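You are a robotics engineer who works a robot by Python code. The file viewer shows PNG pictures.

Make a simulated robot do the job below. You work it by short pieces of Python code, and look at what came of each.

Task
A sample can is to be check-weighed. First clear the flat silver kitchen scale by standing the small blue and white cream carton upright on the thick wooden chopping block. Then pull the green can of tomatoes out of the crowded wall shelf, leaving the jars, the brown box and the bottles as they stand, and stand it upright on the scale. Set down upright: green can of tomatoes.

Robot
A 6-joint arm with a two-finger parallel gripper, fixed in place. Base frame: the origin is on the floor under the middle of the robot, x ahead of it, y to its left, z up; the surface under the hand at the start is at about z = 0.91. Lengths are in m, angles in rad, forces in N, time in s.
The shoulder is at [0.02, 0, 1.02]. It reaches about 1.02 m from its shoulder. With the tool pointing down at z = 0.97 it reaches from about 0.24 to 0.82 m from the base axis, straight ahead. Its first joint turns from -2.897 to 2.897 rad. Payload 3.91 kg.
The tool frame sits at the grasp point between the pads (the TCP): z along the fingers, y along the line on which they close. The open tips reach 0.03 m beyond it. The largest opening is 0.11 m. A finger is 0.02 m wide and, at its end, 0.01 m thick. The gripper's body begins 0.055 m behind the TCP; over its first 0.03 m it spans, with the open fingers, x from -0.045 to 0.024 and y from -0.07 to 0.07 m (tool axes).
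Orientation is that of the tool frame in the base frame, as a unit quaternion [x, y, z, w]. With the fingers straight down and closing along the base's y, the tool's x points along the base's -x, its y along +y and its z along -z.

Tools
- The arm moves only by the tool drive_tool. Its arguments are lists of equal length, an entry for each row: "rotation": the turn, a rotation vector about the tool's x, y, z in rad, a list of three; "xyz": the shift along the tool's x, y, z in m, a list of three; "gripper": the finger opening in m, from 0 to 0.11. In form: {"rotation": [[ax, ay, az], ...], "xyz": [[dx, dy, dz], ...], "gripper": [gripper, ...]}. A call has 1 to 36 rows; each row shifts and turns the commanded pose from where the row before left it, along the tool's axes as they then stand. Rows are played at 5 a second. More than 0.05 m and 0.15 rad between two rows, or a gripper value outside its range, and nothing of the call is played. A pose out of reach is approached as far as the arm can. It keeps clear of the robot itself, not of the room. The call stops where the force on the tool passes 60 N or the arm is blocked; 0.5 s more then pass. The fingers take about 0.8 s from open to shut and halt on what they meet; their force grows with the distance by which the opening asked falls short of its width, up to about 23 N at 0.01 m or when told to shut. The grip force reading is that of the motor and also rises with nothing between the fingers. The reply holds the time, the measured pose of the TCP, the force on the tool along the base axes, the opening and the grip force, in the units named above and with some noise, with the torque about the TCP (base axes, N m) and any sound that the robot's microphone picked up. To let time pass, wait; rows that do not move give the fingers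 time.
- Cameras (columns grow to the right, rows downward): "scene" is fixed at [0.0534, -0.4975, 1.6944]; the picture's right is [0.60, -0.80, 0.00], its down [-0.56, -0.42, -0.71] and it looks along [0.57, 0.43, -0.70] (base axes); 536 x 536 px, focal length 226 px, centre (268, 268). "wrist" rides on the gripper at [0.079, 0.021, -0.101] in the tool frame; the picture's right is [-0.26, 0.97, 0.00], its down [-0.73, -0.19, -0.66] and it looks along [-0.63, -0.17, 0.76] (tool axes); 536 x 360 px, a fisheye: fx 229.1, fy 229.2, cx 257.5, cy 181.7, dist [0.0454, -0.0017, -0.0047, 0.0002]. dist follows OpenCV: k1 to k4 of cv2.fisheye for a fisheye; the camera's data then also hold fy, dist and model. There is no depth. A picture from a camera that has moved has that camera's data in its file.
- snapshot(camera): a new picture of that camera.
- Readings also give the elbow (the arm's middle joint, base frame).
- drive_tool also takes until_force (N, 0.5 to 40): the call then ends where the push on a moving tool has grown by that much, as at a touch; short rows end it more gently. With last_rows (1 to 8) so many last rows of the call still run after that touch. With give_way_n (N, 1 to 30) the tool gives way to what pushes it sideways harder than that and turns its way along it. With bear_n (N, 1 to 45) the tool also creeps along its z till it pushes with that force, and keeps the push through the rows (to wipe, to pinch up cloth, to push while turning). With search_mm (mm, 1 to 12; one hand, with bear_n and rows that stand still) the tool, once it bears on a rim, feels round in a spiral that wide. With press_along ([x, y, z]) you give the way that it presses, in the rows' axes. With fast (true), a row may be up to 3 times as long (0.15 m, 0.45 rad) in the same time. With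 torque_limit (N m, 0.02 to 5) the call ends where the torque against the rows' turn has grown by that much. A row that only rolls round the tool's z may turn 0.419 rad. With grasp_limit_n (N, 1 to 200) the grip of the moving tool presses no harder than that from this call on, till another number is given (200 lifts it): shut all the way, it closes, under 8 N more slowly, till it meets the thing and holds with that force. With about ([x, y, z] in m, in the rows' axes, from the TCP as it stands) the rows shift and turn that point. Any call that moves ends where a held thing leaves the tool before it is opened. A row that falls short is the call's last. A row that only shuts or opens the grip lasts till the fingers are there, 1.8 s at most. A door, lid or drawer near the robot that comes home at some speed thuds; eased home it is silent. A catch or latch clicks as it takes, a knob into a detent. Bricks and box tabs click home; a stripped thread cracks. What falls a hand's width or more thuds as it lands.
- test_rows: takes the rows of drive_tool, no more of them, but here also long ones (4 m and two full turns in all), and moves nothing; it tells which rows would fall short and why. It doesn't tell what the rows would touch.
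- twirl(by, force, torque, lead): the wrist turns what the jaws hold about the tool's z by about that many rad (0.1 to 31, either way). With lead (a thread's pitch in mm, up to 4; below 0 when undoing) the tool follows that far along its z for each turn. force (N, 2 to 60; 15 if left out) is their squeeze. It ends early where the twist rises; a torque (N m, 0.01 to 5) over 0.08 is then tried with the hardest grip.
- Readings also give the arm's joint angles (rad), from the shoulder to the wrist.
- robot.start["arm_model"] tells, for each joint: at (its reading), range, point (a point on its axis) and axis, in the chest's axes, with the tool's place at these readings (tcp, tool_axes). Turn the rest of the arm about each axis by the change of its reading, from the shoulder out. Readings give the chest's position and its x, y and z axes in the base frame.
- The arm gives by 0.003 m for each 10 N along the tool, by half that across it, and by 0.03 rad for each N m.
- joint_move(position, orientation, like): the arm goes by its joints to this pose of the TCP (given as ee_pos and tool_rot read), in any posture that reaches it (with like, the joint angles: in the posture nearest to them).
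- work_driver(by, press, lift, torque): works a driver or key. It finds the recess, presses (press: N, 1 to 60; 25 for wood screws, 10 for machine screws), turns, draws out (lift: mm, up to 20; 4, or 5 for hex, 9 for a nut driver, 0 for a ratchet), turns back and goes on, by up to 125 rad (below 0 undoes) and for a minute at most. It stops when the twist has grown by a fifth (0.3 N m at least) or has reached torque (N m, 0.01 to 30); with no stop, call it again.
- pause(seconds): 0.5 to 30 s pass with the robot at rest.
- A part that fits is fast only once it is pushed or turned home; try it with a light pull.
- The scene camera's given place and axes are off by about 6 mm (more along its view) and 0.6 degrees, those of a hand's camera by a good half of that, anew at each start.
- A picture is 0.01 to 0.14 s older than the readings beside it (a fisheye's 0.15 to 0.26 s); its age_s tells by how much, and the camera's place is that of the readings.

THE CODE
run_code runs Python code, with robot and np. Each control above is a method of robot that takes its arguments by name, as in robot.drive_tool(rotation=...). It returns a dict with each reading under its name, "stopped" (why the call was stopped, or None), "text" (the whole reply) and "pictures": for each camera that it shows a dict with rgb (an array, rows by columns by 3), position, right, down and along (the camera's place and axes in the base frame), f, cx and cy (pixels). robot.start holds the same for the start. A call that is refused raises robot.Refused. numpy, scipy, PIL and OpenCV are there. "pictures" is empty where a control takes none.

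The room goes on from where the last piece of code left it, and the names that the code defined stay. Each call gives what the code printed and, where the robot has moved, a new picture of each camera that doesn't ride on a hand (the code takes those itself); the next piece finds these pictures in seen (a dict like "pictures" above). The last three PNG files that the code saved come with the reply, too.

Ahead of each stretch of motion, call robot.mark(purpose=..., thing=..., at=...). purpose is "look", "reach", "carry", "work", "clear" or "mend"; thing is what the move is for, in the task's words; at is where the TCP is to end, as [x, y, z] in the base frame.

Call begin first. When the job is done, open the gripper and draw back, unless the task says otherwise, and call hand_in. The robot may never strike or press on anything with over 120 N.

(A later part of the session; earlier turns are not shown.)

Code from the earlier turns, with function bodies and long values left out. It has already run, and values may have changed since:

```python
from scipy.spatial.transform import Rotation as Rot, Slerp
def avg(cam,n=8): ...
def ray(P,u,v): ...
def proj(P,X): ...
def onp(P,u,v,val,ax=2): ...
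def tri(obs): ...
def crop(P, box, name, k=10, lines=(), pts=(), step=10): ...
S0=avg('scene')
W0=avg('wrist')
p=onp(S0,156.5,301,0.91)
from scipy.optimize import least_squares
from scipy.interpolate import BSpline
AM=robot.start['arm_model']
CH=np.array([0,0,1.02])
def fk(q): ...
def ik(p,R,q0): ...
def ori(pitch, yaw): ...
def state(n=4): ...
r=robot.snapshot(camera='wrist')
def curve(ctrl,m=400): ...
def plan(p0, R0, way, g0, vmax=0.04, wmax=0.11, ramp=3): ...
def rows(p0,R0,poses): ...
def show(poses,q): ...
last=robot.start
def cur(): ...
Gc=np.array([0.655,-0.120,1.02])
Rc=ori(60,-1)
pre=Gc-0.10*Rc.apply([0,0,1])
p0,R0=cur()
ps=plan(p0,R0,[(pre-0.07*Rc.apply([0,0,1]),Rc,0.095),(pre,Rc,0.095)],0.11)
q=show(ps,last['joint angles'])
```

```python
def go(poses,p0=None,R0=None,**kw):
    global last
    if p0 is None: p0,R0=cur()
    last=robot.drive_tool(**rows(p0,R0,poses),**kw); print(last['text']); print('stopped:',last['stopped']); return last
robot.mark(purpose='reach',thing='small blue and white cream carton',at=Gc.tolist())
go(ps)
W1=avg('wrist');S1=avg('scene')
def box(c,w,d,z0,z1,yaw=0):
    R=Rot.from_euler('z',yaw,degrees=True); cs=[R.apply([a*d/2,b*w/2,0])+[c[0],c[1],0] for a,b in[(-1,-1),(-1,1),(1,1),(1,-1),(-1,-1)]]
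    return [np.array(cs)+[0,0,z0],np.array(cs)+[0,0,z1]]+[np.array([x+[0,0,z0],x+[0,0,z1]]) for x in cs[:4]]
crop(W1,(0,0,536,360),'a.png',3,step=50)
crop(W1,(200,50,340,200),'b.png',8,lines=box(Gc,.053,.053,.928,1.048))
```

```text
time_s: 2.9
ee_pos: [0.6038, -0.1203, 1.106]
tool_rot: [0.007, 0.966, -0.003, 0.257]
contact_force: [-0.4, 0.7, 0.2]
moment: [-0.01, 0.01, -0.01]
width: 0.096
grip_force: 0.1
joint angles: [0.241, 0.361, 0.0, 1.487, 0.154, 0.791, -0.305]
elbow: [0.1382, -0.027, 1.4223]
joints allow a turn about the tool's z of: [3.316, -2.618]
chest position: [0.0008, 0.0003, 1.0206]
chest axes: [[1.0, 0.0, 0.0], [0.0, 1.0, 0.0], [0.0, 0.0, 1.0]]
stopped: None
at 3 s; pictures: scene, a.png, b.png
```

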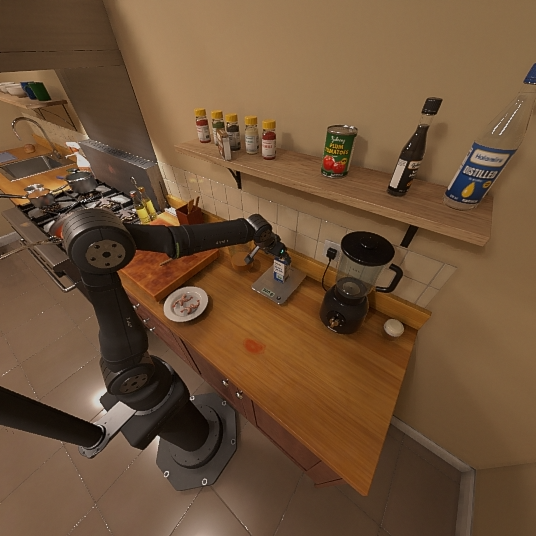

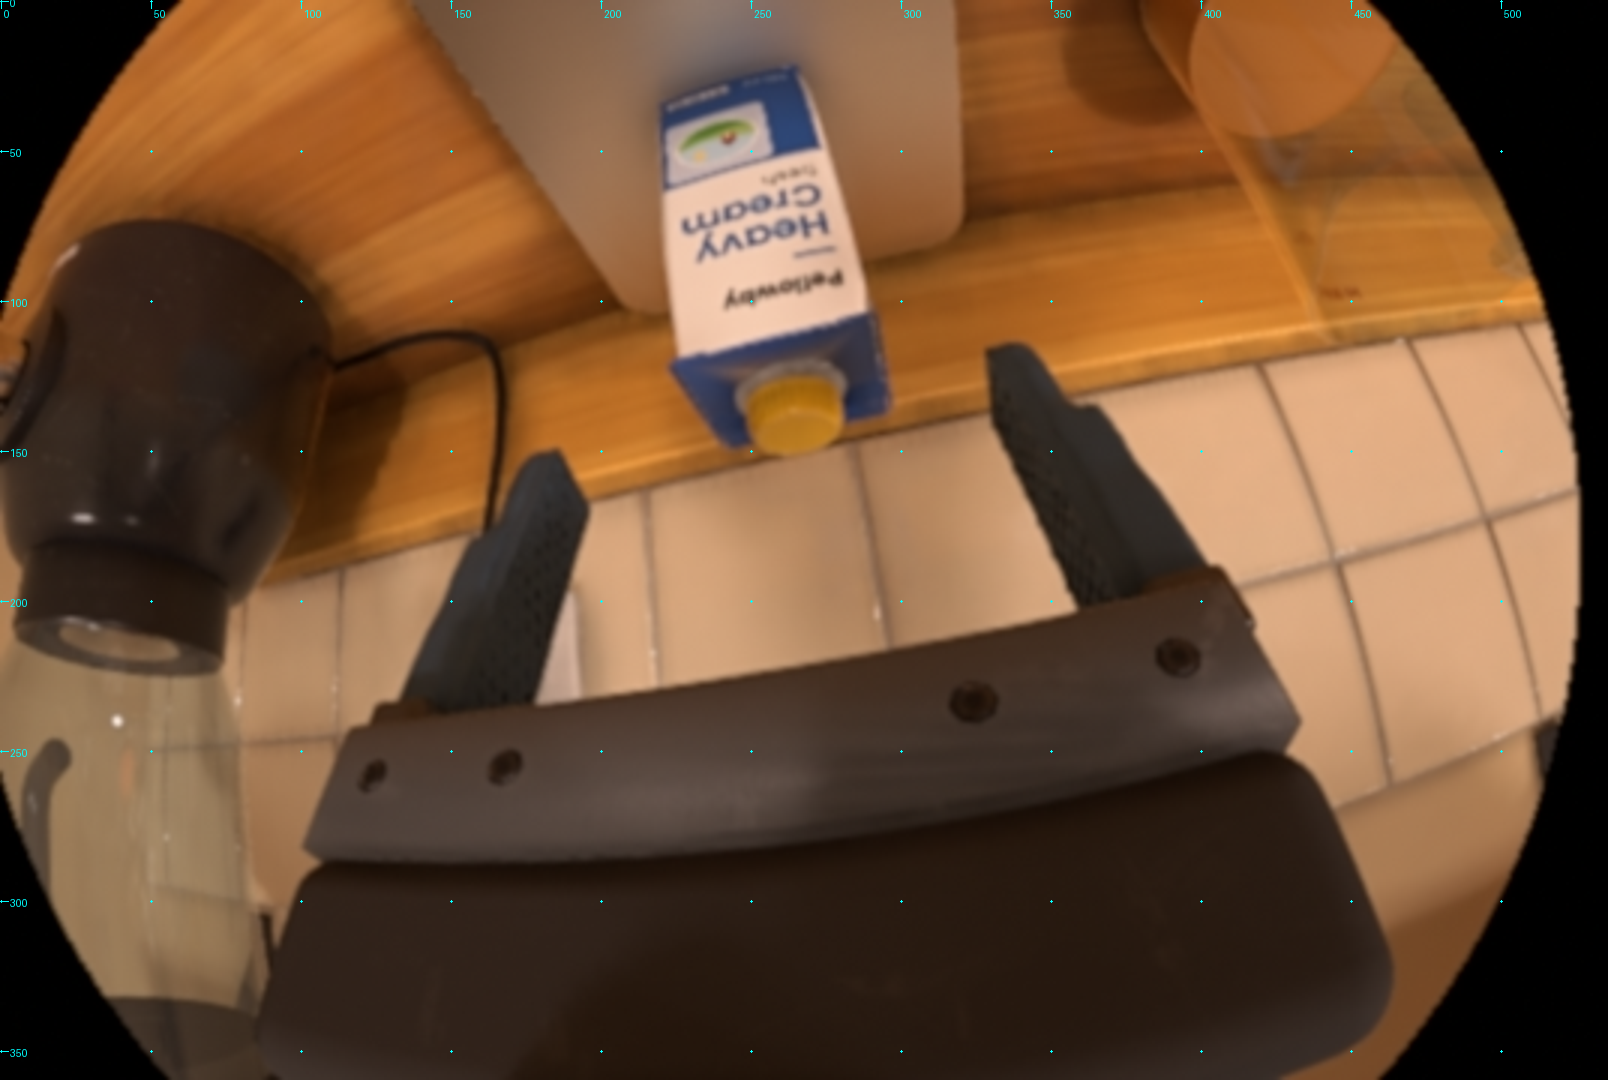

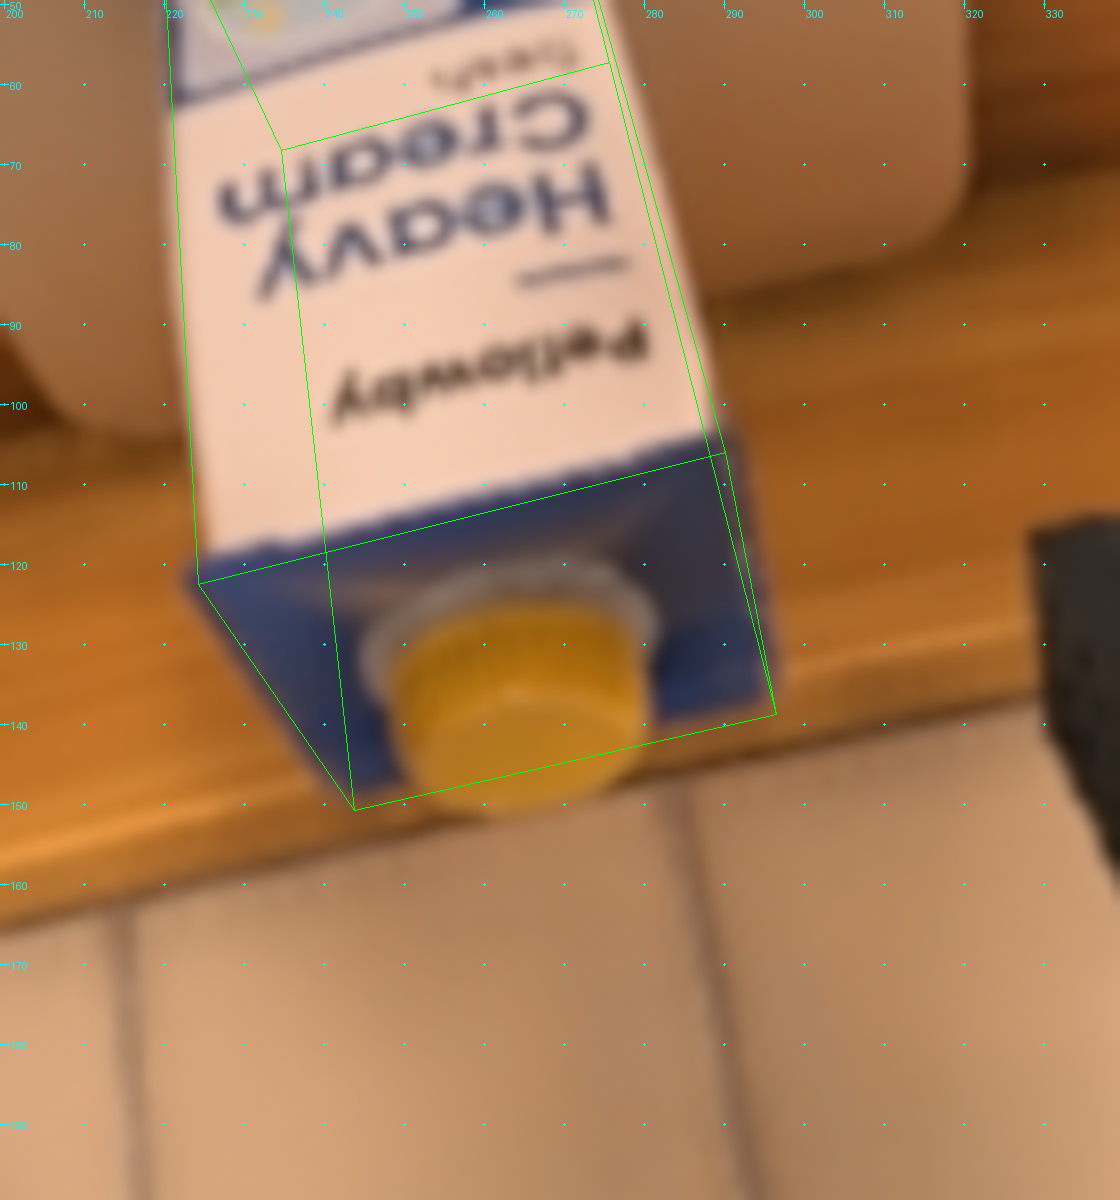

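```python
for n,a,b,c in [('botR',(282.8,282.6),(233.5,185),(219.5,33.5)),('botL',(273.4,278.6),(252.5,181.8),(266.5,21.3)),('topR',(284,263.8),(229.8,221),(222.5,120.5)),('topL',(273.4,259.2),(253,217.2),(291,103))]:
    print(n,*tri([(S0,*a),(W0,*b),(W1,*c)]),tri([(W0,*b),(W1,*c)])[0])
print('cap',tri([(S0,282.5,255.3),(W1,265.5,143.5)]))
print('scale BR',tri([(S0,306.5,274),(W1,209,107)]),'BL',tri([(W0,282.5,207),(W1,321,78)]))
p,R=cur()
for s in(1,-1): print([proj(W1,p+R.apply([a,s*0.048,0.03])) for a in(.01,-.01)])
Pc=np.array([0.41,0.48,0.965])
crop(S1,(80,170,300,330),'a.png',6,lines=box(Pc,.053,.053,.965,1.085,40))
crop(S0,(80,170,300,330),'b.png',6,lines=box(Pc,.053,.053,.965,1.085,40))
```

```text
botR [ 0.6264 -0.1456  0.9312] [array([-0.9,  1.6]), array([0.6, 2. ]), array([0.2, 2.4])] [ 0.6293 -0.1479  0.9202]
botL [ 0.6285 -0.0943  0.9277] [array([-0.5,  0.8]), array([0.5, 1.2]), array([-0.6,  1. ])] [ 0.6267 -0.0942  0.9267]
topR [ 0.6285 -0.1467  1.0485] [array([-0.4,  1.4]), array([0.5, 1.5]), array([1.7, 2.7])] [ 0.6197 -0.1446  1.052 ]
topL [ 0.6303 -0.0922  1.0458] [array([-0.2,  0.9]), array([0.5, 1. ]), array([0.6, 1.8])] [ 0.6265 -0.0923  1.0464]
cap (array([ 0.6601, -0.1192,  1.0613]), [array([0.1, 0.9]), array([2.8, 3.2])])
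scale BR (array([ 0.7393, -0.2051,  0.934 ]), [array([-0.3,  1. ]), array([1.4, 2.7])]) BL (array([ 0.7389, -0.037 ,  0.9277]), [array([-0. , -0.2]), array([0.1, 0.5])])
[array([327.2284, 115.611 ]), array([329.8505, 141.7573])]
[array([187.5824, 148.434 ]), array([198.9626, 170.2311])]
at 3 s; pictures: a.png, b.png
```

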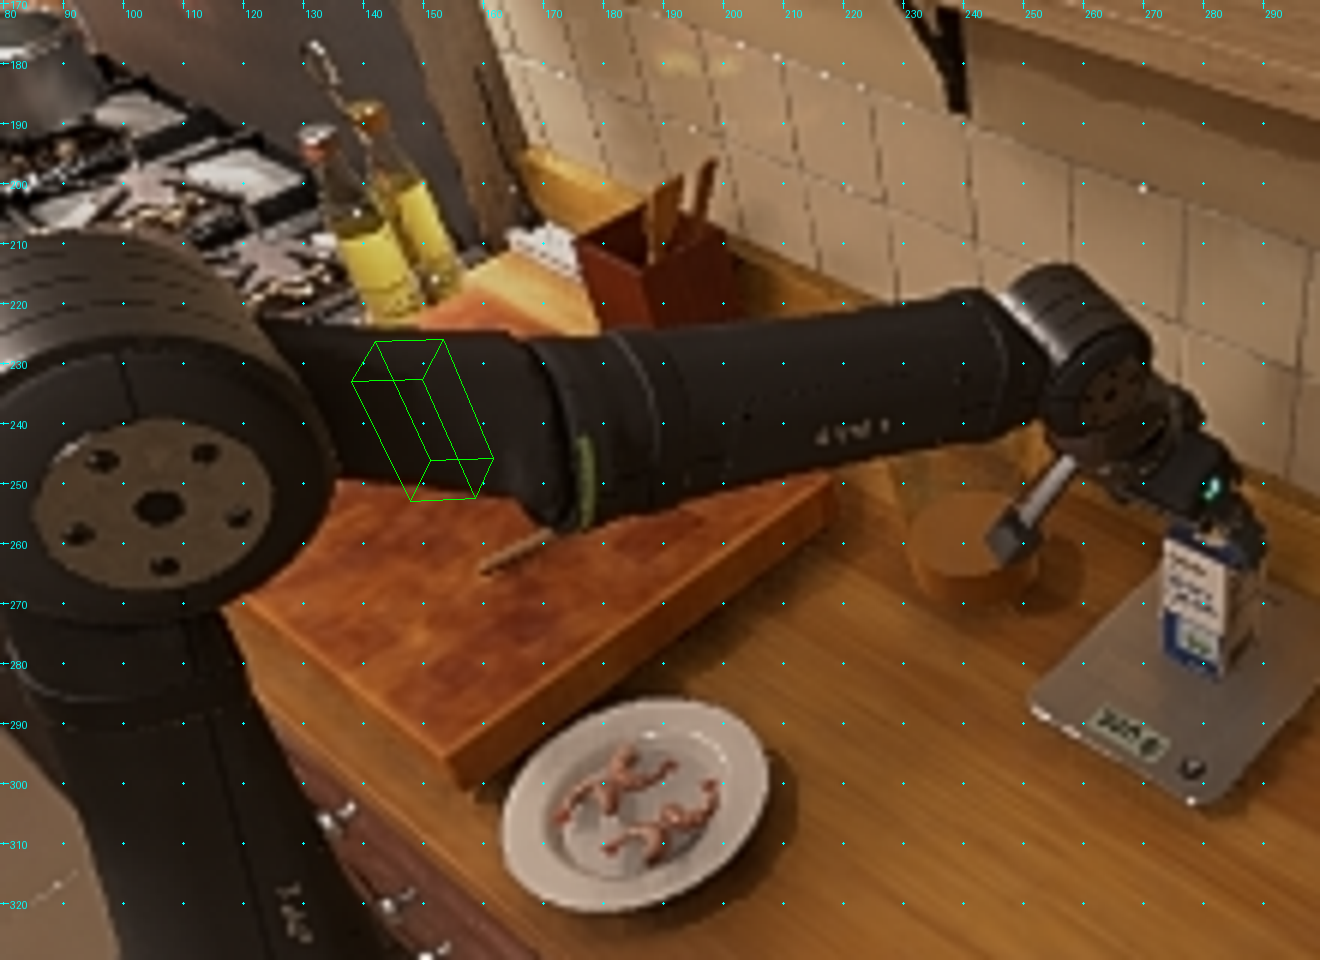

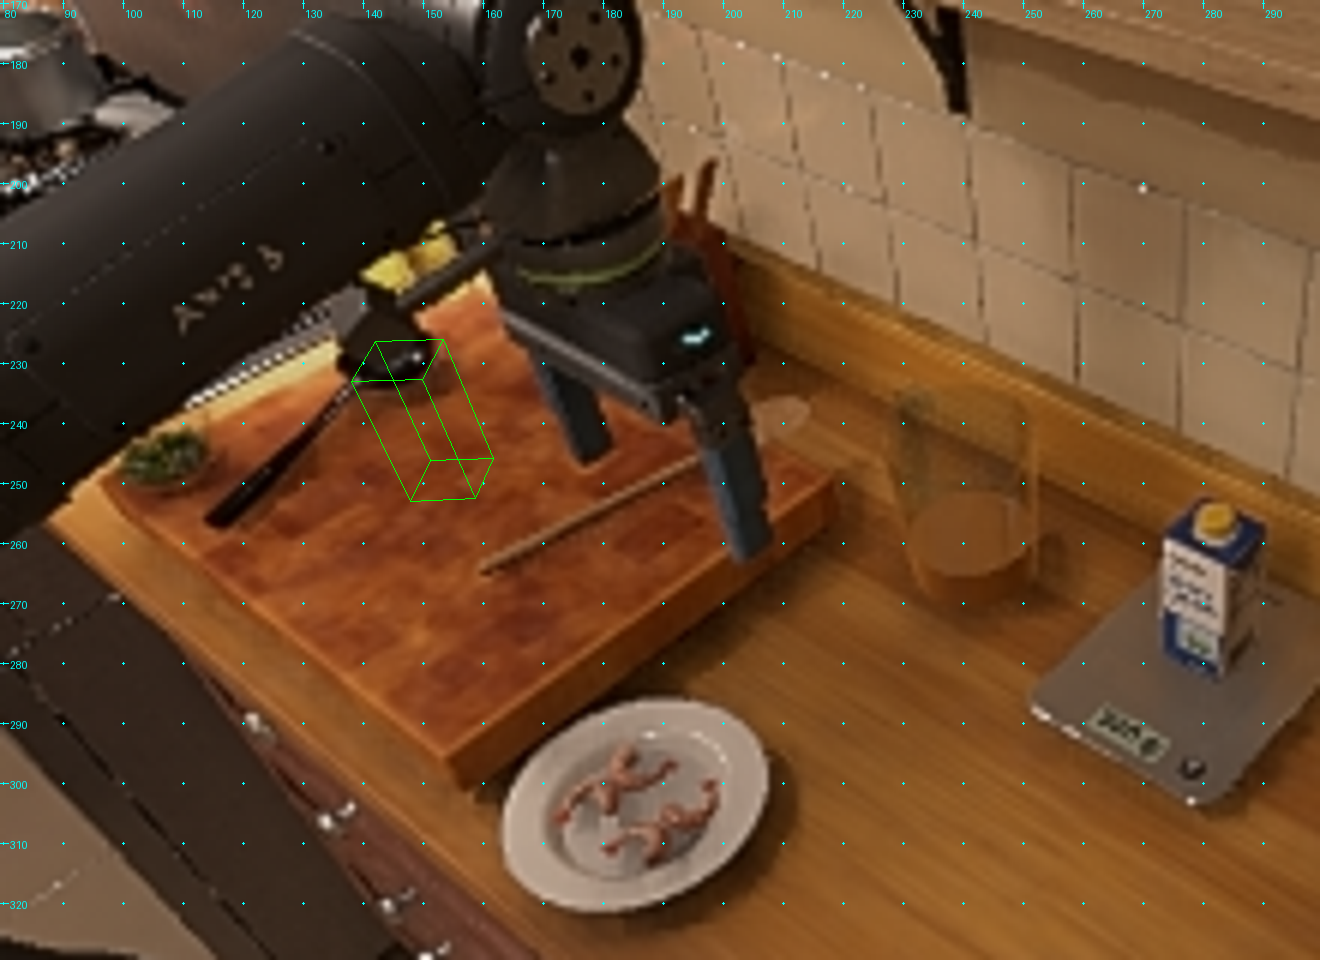

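```python
Gc=np.array([0.653,-0.1195,1.018]); Rc=ori(60,0)
robot.mark(purpose='reach',thing='small blue and white cream carton',at=Gc.tolist())
p0,R0=cur()
ps=plan(p0,R0,[(Gc,Rc,0.085)],0.095,vmax=0.03,ramp=2)
ps+= [(Gc,Rc,0.0)]
go(ps,grasp_limit_n=16)
W2=avg('wrist',4);S2=avg('scene',4)
crop(W2,(0,0,536,360),'a.png',2,step=50)
crop(S2,(220,215,320,315),'b.png',8)
```

```text
time_s: 5.9
ee_pos: [0.6524, -0.1184, 1.0197]
tool_rot: [0.004, 0.965, 0.003, 0.261]
contact_force: [0.2, -1.1, 0.8]
moment: [0.04, 0.01, -0.03]
width: 0.055
grip_force: 15.3
joint angles: [0.222, 0.548, 0.0, 1.463, 0.194, 0.625, -0.34]
elbow: [0.2085, -0.042, 1.3939]
joints allow a turn about the tool's z of: [3.316, -2.618]
chest position: [0.0008, 0.0003, 1.0206]
chest axes: [[1.0, 0.0, 0.0], [0.0, 1.0, 0.0], [0.0, 0.0, 1.0]]
stopped: None
at 6 s; pictures: scene, a.png, b.png
```

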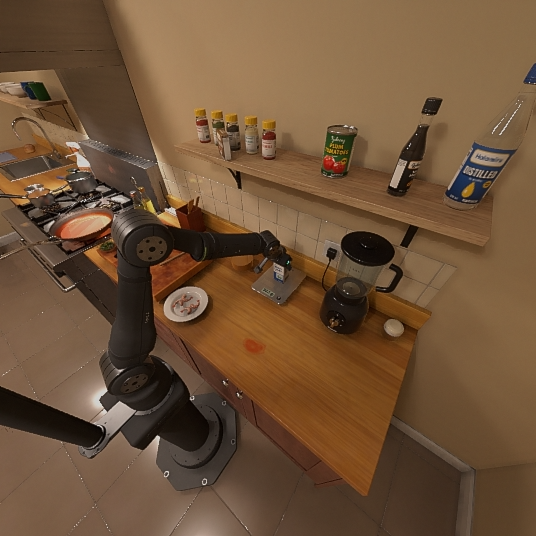

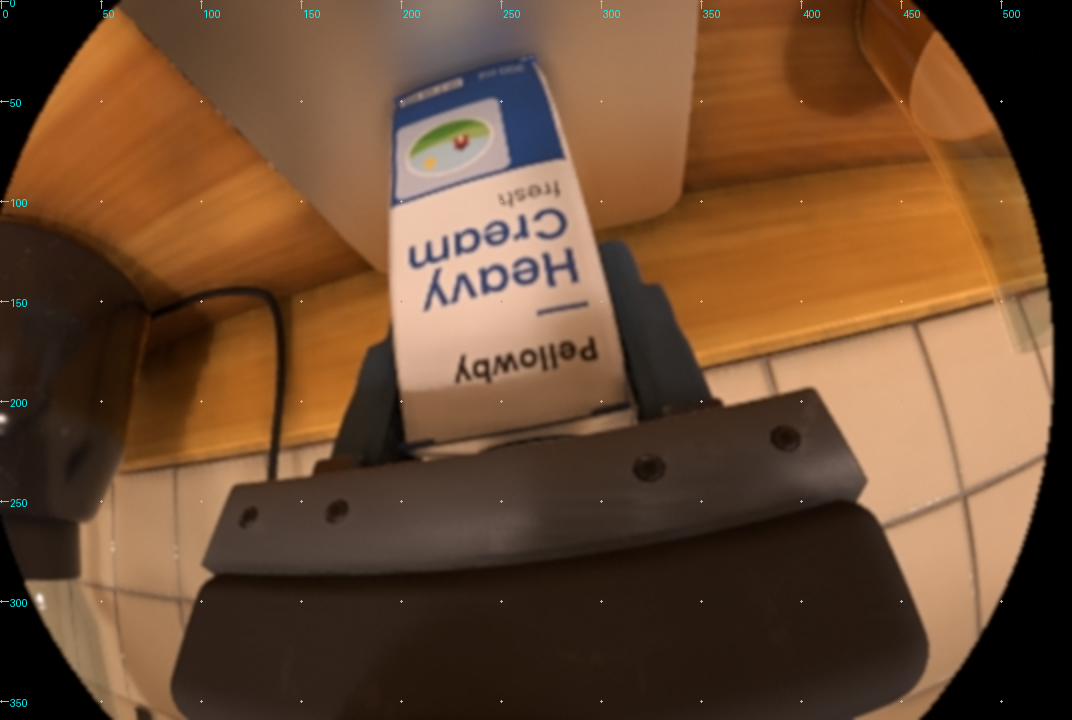

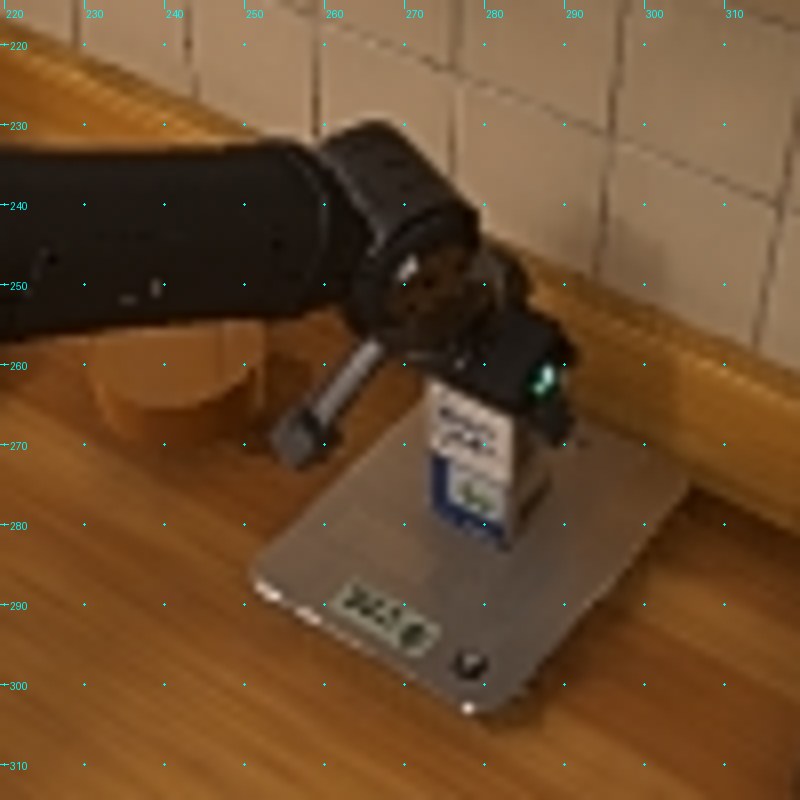

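```python
p0,R0=cur()
Rp=ori(60,45)
way=[(np.array([0.651,-0.1195,1.085]),ori(60,0),0),(np.array([0.49,-0.03,1.13]),ori(60,6),0),(np.array([0.44,0.25,1.14]),ori(60,28),0),(np.array([0.41,0.48,1.145]),Rp,0),(np.array([0.41,0.48,1.078]),Rp,0)]
ps=plan(p0,R0,way,0,vmax=0.04,ramp=4)
q=show(ps,last['joint angles'])
t=robot.test_rows(**rows(p0,R0,ps))['text'];print(t)
if 'every row' in t:
    robot.mark(purpose='carry',thing='small blue and white cream carton',at=[0.41,0.48,1.052])
    go(ps)
    W3=avg('wrist',4);S3=avg('scene',6)
    crop(W3,(0,0,536,360),'a.png',3,step=50)
    crop(S3,(220,225,320,315),'b.png',10)
    crop(W0,(330,0,536,200),'c.png',5,step=20)
```

```text
[ 0.652 -0.118  1.025] 0.0 q [ 0.22  0.54  1.46  0.19  0.64 -0.34] wr [ 0.55 -0.12  1.2 ] 0.0
[ 0.65  -0.117  1.04 ] 0.0 q [ 0.22  0.52  1.45  0.18  0.67 -0.33] wr [ 0.55 -0.12  1.22] 0.0
[ 0.64  -0.113  1.063] 0.0 q [ 0.22  0.47  1.45  0.17  0.71 -0.32] wr [ 0.54 -0.11  1.24] 0.0
[ 0.618 -0.101  1.086] 0.0 q [ 0.21  0.4   1.49  0.17  0.74 -0.32] wr [ 0.52 -0.1   1.26] 0.0
[ 0.588 -0.084  1.102] 0.0 q [ 0.19  0.31  1.56  0.17  0.76 -0.32] wr [ 0.49 -0.09  1.28] 0.0
[ 0.556 -0.065  1.112] 0.0 q [ 0.16  0.23  1.64  0.16  0.77 -0.32] wr [ 0.45 -0.07  1.29] 0.0
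[ 0.528 -0.04   1.119] 0.0 q [ 0.12  0.15  1.71  0.16  0.77 -0.3 ] wr [ 0.43 -0.05  1.3 ] 0.0
[ 0.506 -0.01   1.125] 0.0 q [ 0.06  0.09  1.76  0.14  0.78 -0.27] wr [ 0.4  -0.02  1.3 ] 0.0
[0.489 0.024 1.129] 0.0 q [-0.02  0.05  1.79  0.12  0.79 -0.22] wr [0.39 0.01 1.31] 0.0
[0.476 0.06  1.132] 0.0 q [-0.1   0.02  1.81  0.09  0.8  -0.17] wr [0.38 0.04 1.31] 0.0
[0.467 0.097 1.135] 0.0 q [-0.2   0.01  1.81  0.06  0.8  -0.11] wr [0.37 0.07 1.31] 0.0
[0.461 0.135 1.136] 0.0 q [-0.29  0.02  1.8   0.03  0.8  -0.06] wr [0.36 0.1  1.31] 0.0
[0.454 0.173 1.137] 0.0 q [-0.38  0.03  1.78  0.    0.8  -0.01] wr [0.36 0.13 1.31] 0.0
[0.448 0.21  1.138] 0.0 q [-0.46  0.06  1.76 -0.02  0.81  0.04] wr [0.35 0.17 1.32] 0.0
[0.442 0.248 1.14 ] 0.0 q [-0.54  0.08  1.73 -0.04  0.81  0.08] wr [0.35 0.2  1.32] 0.0
[0.436 0.286 1.141] 0.0 q [-0.62  0.12  1.69 -0.06  0.81  0.11] wr [0.35 0.23 1.32] 0.0
[0.431 0.324 1.142] 0.0 q [-0.69  0.16  1.64 -0.07  0.82  0.14] wr [0.35 0.27 1.32] 0.0
[0.425 0.362 1.142] 0.0 q [-0.75  0.21  1.58 -0.08  0.83  0.16] wr [0.34 0.3  1.32] 0.0
[0.42  0.4   1.141] 0.0 q [-0.81  0.26  1.52 -0.08  0.84  0.17] wr [0.34 0.34 1.32] 0.0
[0.416 0.437 1.134] 0.0 q [-0.86  0.32  1.47 -0.09  0.83  0.17] wr [0.34 0.37 1.31] 0.0
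[0.412 0.465 1.117] 0.0 q [-0.89  0.38  1.44 -0.09  0.8   0.17] wr [0.34 0.39 1.29] 0.0
[0.41  0.477 1.097] 0.0 q [-0.91  0.41  1.45 -0.09  0.76  0.17] wr [0.34 0.41 1.27] 0.0
[0.41  0.48  1.083] 0.0 q [-0.91  0.43  1.47 -0.09  0.73  0.18] wr [0.34 0.41 1.26] 0.0
[0.41  0.48  1.078] 0.0 q [-0.91  0.43  1.47 -0.09  0.72  0.18] wr [0.34 0.41 1.26] 0.0
every row is in reach
time_s: 11.1
ee_pos: [0.4103, 0.4806, 1.0738]
tool_rot: [-0.369, 0.893, 0.098, 0.237]
contact_force: [0.1, -0.9, -2.9]
moment: [-0.03, -0.03, -0.03]
width: 0.0548
grip_force: 15.5
joint angles: [-0.909, 0.438, 0.0, 1.473, -0.094, 0.717, 0.18]
elbow: [0.1136, 0.1189, 1.414]
joints allow a turn about the tool's z of: [2.793, -3.142]
chest position: [0.0009, 0.0003, 1.0206]
chest axes: [[1.0, 0.0, -0.0001], [0.0, 1.0, 0.0], [0.0001, 0.0, 1.0]]
stopped: None
at 11 s; pictures: scene, a.png, b.png, c.png
```

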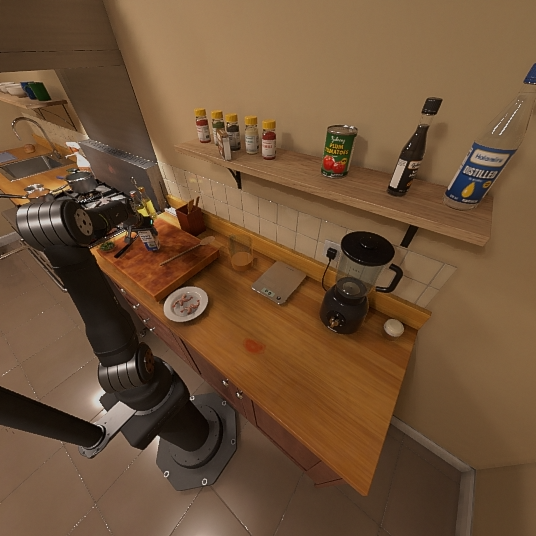

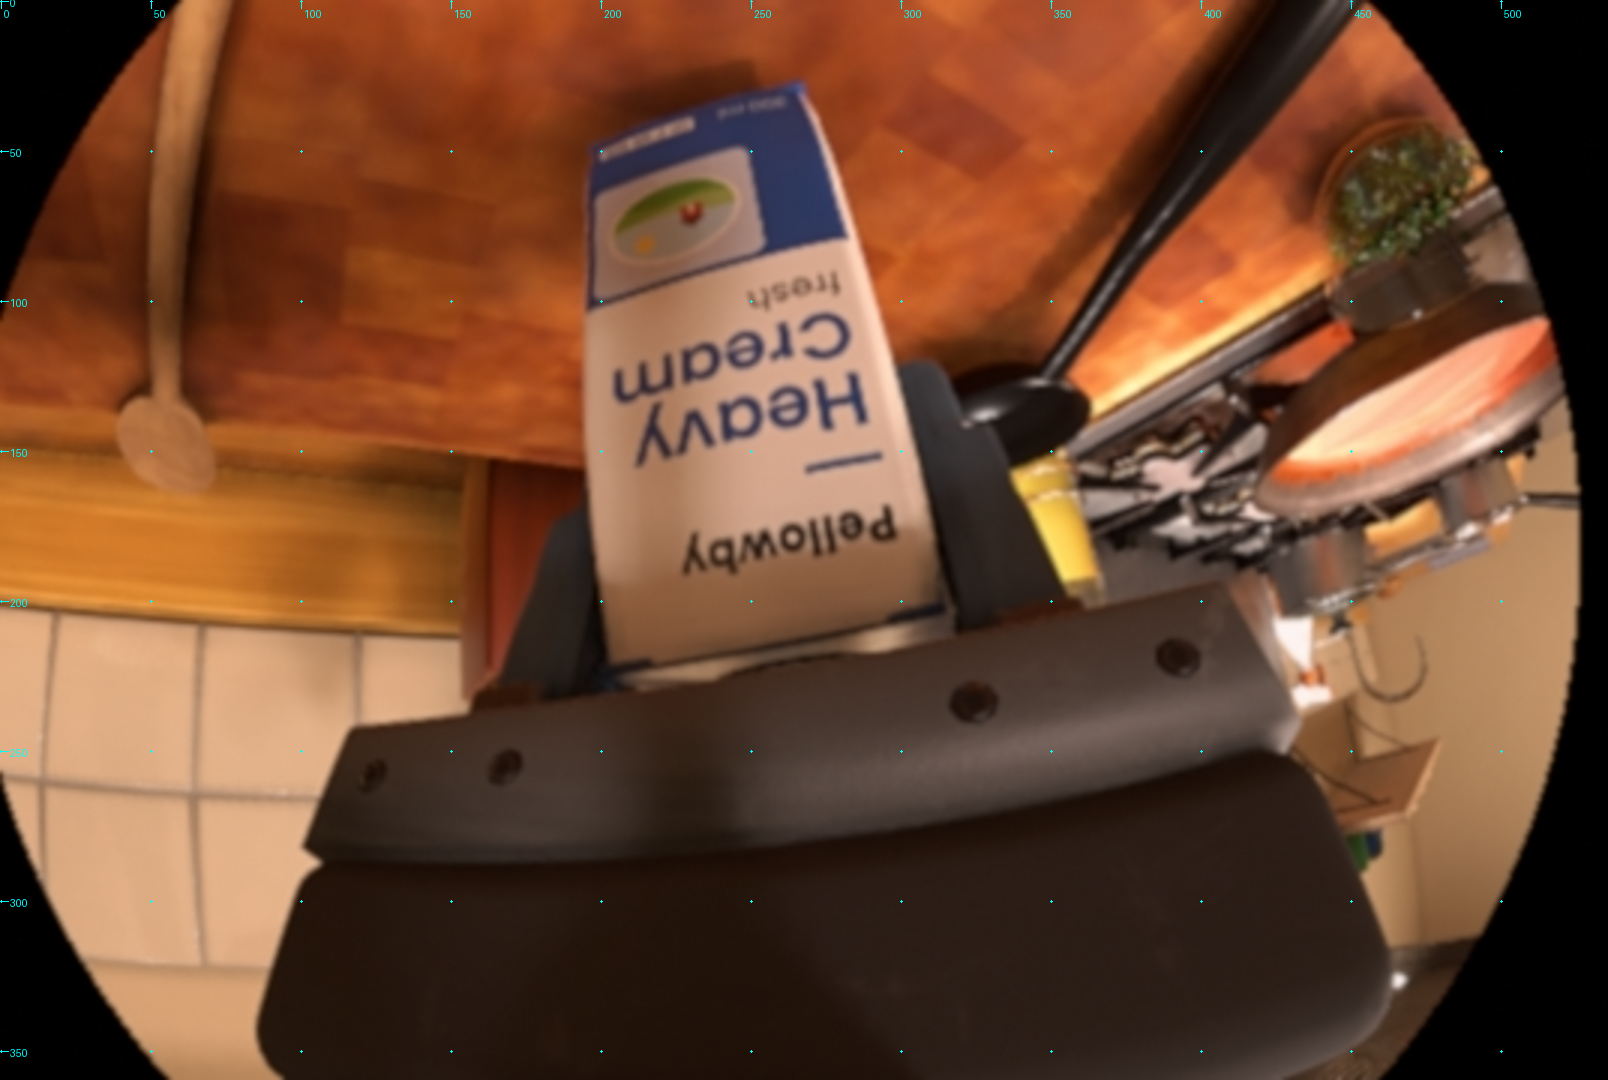

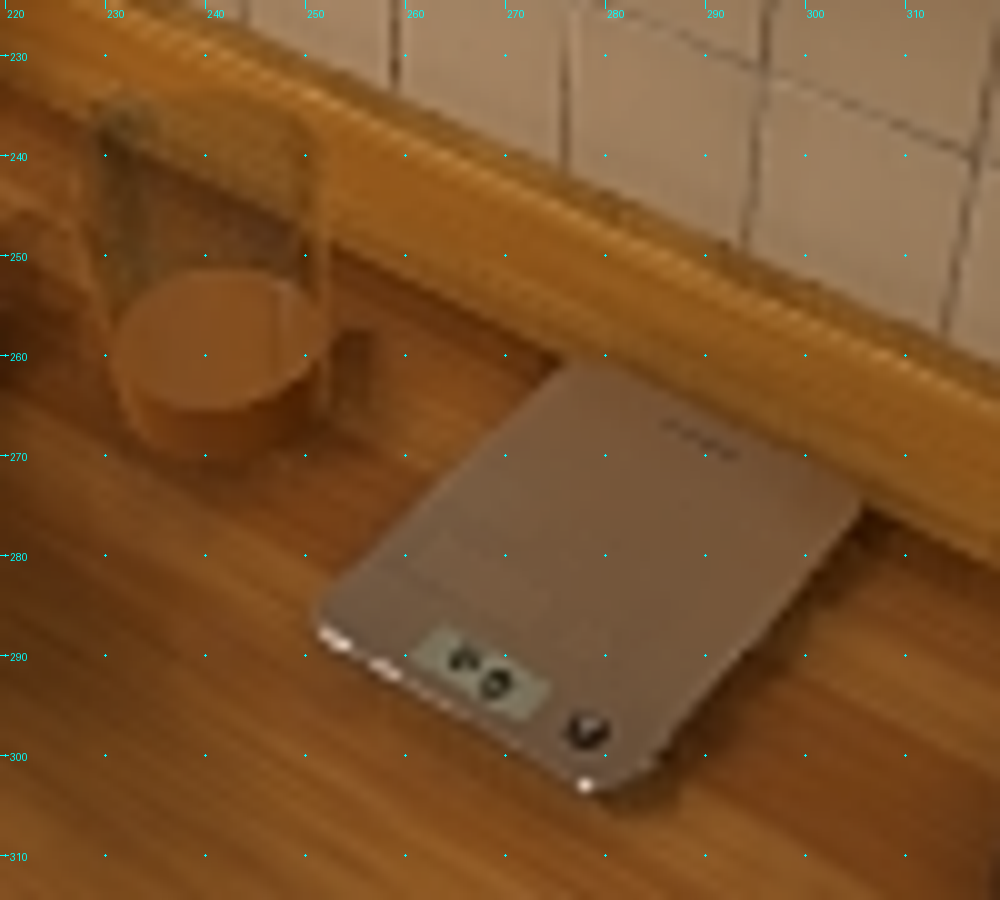

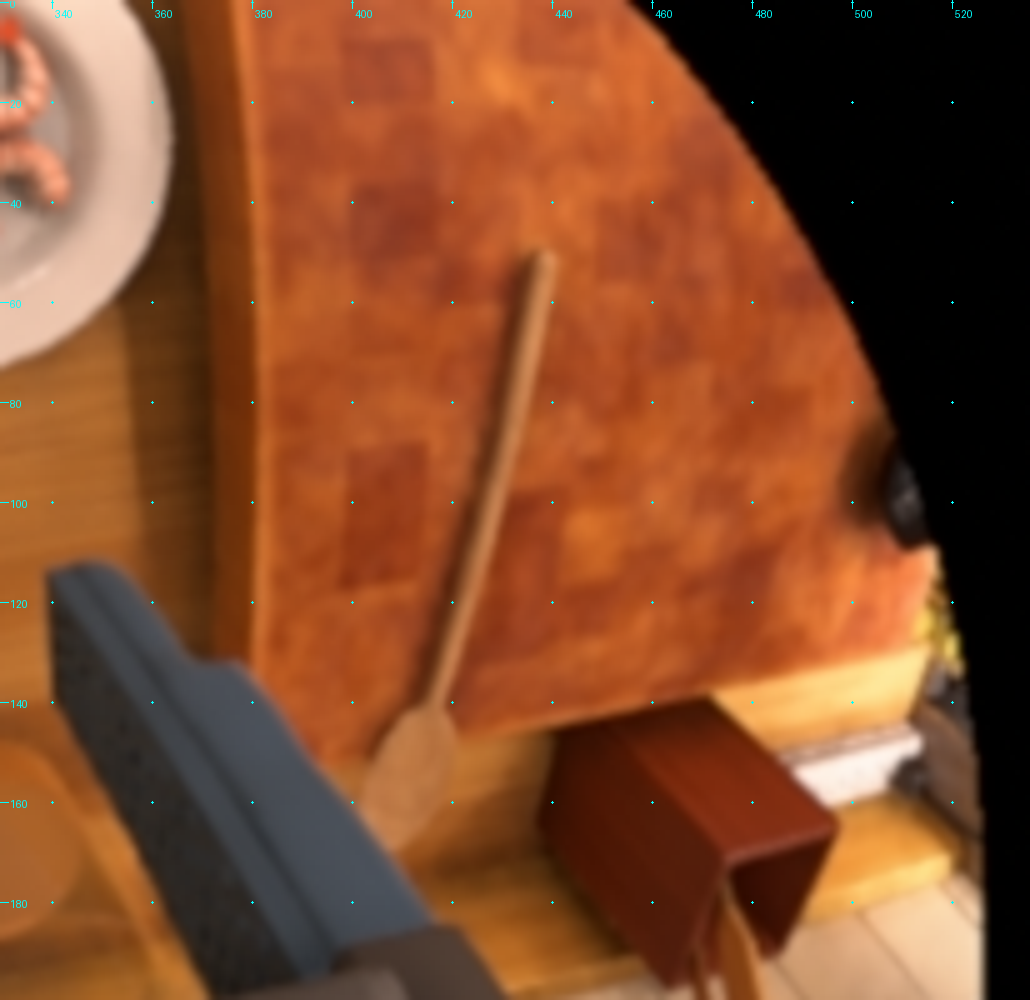

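```python
p0,R0=cur()
ps=[(p0+[0,0,-0.004*i],R0,0) for i in range(1,11)]
go(ps,until_force=3.0)
W4=avg('wrist',4);S4=avg('scene',4)
crop(W4,(0,0,536,360),'a.png',2,step=50)
crop(S4,(100,190,220,300),'b.png',7)
```

```text
time_s: 12.8
ee_pos: [0.41, 0.4794, 1.0586]
tool_rot: [-0.369, 0.893, 0.098, 0.237]
contact_force: [-0.1, 0.3, -3.5]
moment: [0.02, 0.02, -0.02]
width: 0.0547
grip_force: 15.4
joint angles: [-0.908, 0.452, 0.0, 1.494, -0.096, 0.682, 0.182]
elbow: [0.1186, 0.1212, 1.4126]
joints allow a turn about the tool's z of: [2.793, -3.142]
chest position: [0.0008, 0.0003, 1.0206]
chest axes: [[1.0, 0.0, 0.0], [0.0, 1.0, 0.0], [0.0, 0.0, 1.0]]
stopped in row 6: the force on the tool changed by as much as was asked; the commanded pose now lies on the row's line, as far along as the tool got
stopped: stopped in row 6: the force on the tool changed by as much as was asked; the commanded pose now lies on the row's line, as far along as the tool got
at 13 s; pictures: scene, a.png, b.png
```

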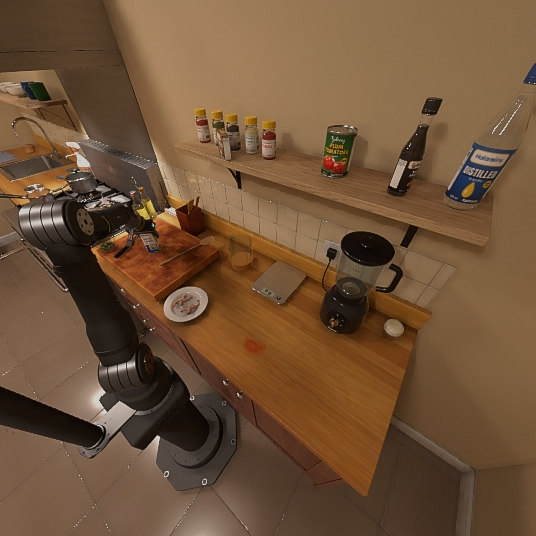

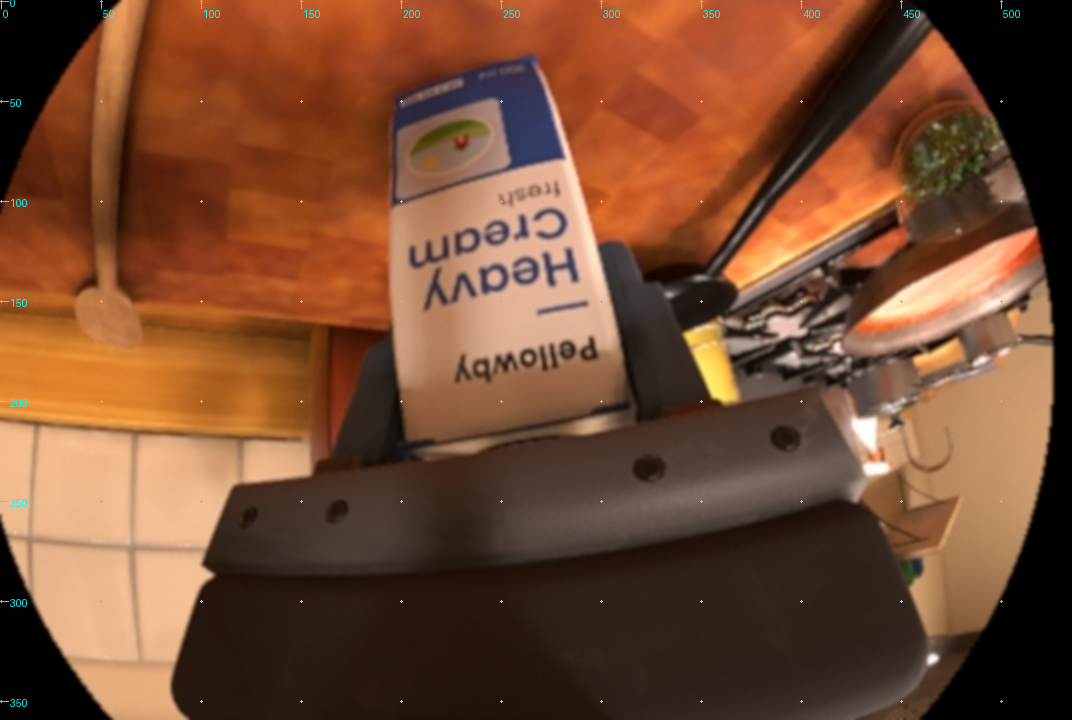

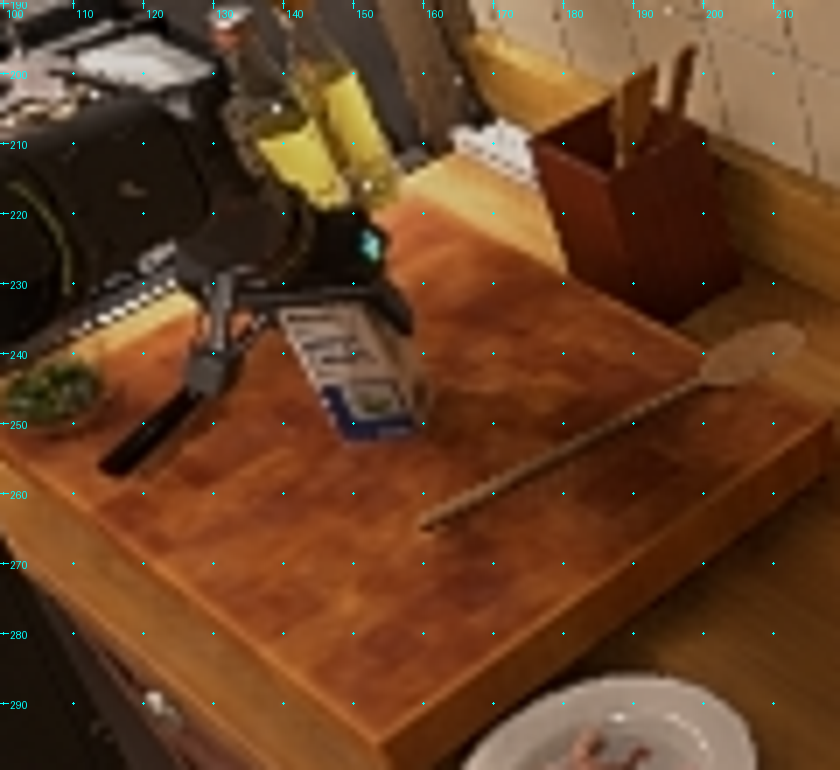

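```python
from scipy.ndimage import gaussian_filter,map_coordinates
def ortho(P,xs,ys,z):
    X,Y=np.meshgrid(xs,ys,indexing='ij'); uv=proj(P,np.stack([X,Y,np.full_like(X,z)],-1))
    g=np.log(P['rgb'][...,1].astype(float)+5); im=map_coordinates(g,[uv[...,1],uv[...,0]],order=1)
    return gaussian_filter(im,2)-gaussian_filter(im,15)
xs=np.arange(0.44,0.56,0.001);ys=np.arange(0.365,0.425,0.001)
for z in np.arange(0.950,0.980,0.002):
    o=[]
    for A,B in[(W0,W4),(W0,W3),(W3,W4)]:
        a=ortho(A,xs,ys,z);b=ortho(B,xs,ys,z);o.append(np.corrcoef(a.ravel(),b.ravel())[0,1])
    print(round(z,3),np.round(o,3))
print(W2['position'],W3['position'],W4['position'])
print(tri([(W0,233.5,185),(W1,219.5,33.5),(W2,196.5,47.5)]),tri([(W0,252.5,181.8),(W1,266.5,21.3),(W2,267.5,26.5)]))
```

```text
0.95 [0.097 0.116 0.972]
0.952 [0.181 0.196 0.967]
0.954 [0.298 0.298 0.962]
0.956 [0.46  0.426 0.952]
0.958 [0.631 0.573 0.944]
0.96 [0.783 0.703 0.937]
0.962 [0.888 0.803 0.928]
0.964 [0.924 0.854 0.916]
0.966 [0.882 0.851 0.899]
0.968 [0.772 0.797 0.881]
0.97 [0.621 0.703 0.862]
0.972 [0.462 0.586 0.845]
0.974 [0.318 0.464 0.824]
0.976 [0.205 0.346 0.816]
0.978 [0.112 0.24  0.801]
0.98 [0.006 0.155 0.742]
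[ 0.5347 -0.0962  1.0677] [0.3128 0.4134 1.1225] [0.3122 0.4099 1.1062]
(array([ 0.6345, -0.149 ,  0.9139]), [array([0.9, 0.1]), array([-0.4,  0.5]), array([-2.5, -0.7])]) (array([ 0.6253, -0.0933,  0.9296]), [array([0.6, 0.7]), array([-0.1, -0.9]), array([-2.2, -1. ])])
at 13 s; pictures: none, as the robot has not moved
```

```python
p0,R0=cur()
p1=p0+[0,0,-0.0018]
go([(p1,R0,0),(p1,R0,0),(p1,R0,0)])
def cyl(c,r,z0,z1):
    a=np.linspace(0,2*np.pi,60); return [np.stack([c[0]+r*np.cos(a),c[1]+r*np.sin(a),np.full(60,z)],1) for z in(z0,z1)]
crop(S0,(300,110,380,200),'c.png',10,lines=cyl((0.692,-0.255),0.0375,1.433,1.543))
if last['contact_force'][2]>-1.5:
    robot.mark(purpose='clear',thing='small blue and white cream carton',at=[0.375,0.445,1.145])
    p0,R0=cur()
    go([(p0,R0,0.11)])
    W5=avg('wrist',3); crop(W5,(0,0,536,360),'a.png',2,step=50)
```

```text
time_s: 13.5
ee_pos: [0.4096, 0.479, 1.0585]
tool_rot: [-0.369, 0.893, 0.099, 0.239]
contact_force: [1.1, 0.9, 2.1]
mean force: [1.5, 0.93, 1.86]
moment: [0.16, -0.09, -0.06]
width: 0.0547
grip_force: 15.2
joint angles: [-0.908, 0.449, 0.0, 1.501, -0.098, 0.675, 0.185]
elbow: [0.1177, 0.1243, 1.4153]
joints allow a turn about the tool's z of: [2.793, -3.142]
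chest position: [0.0008, 0.0003, 1.0206]
chest axes: [[1.0, 0.0, 0.0], [0.0, 1.0, 0.0], [0.0, 0.0, 1.0]]
stopped: None
time_s: 15.1
ee_pos: [0.4106, 0.4795, 1.0572]
tool_rot: [-0.368, 0.893, 0.099, 0.239]
contact_force: [-0.9, 0.2, 0.2]
mean force: [0.06, -0.05, -0.34]
moment: [0.04, 0.0, 0.02]
width: 0.1098
grip_force: 0.2
joint angles: [-0.908, 0.449, 0.0, 1.499, -0.096, 0.675, 0.183]
elbow: [0.1177, 0.1243, 1.4153]
joints allow a turn about the tool's z of: [2.793, -3.142]
chest position: [0.0008, 0.0003, 1.0206]
chest axes: [[1.0, 0.0, 0.0], [0.0, 1.0, 0.0], [0.0, 0.0, 1.0]]
stopped: None
at 15 s; pictures: scene, c.png, a.png
```

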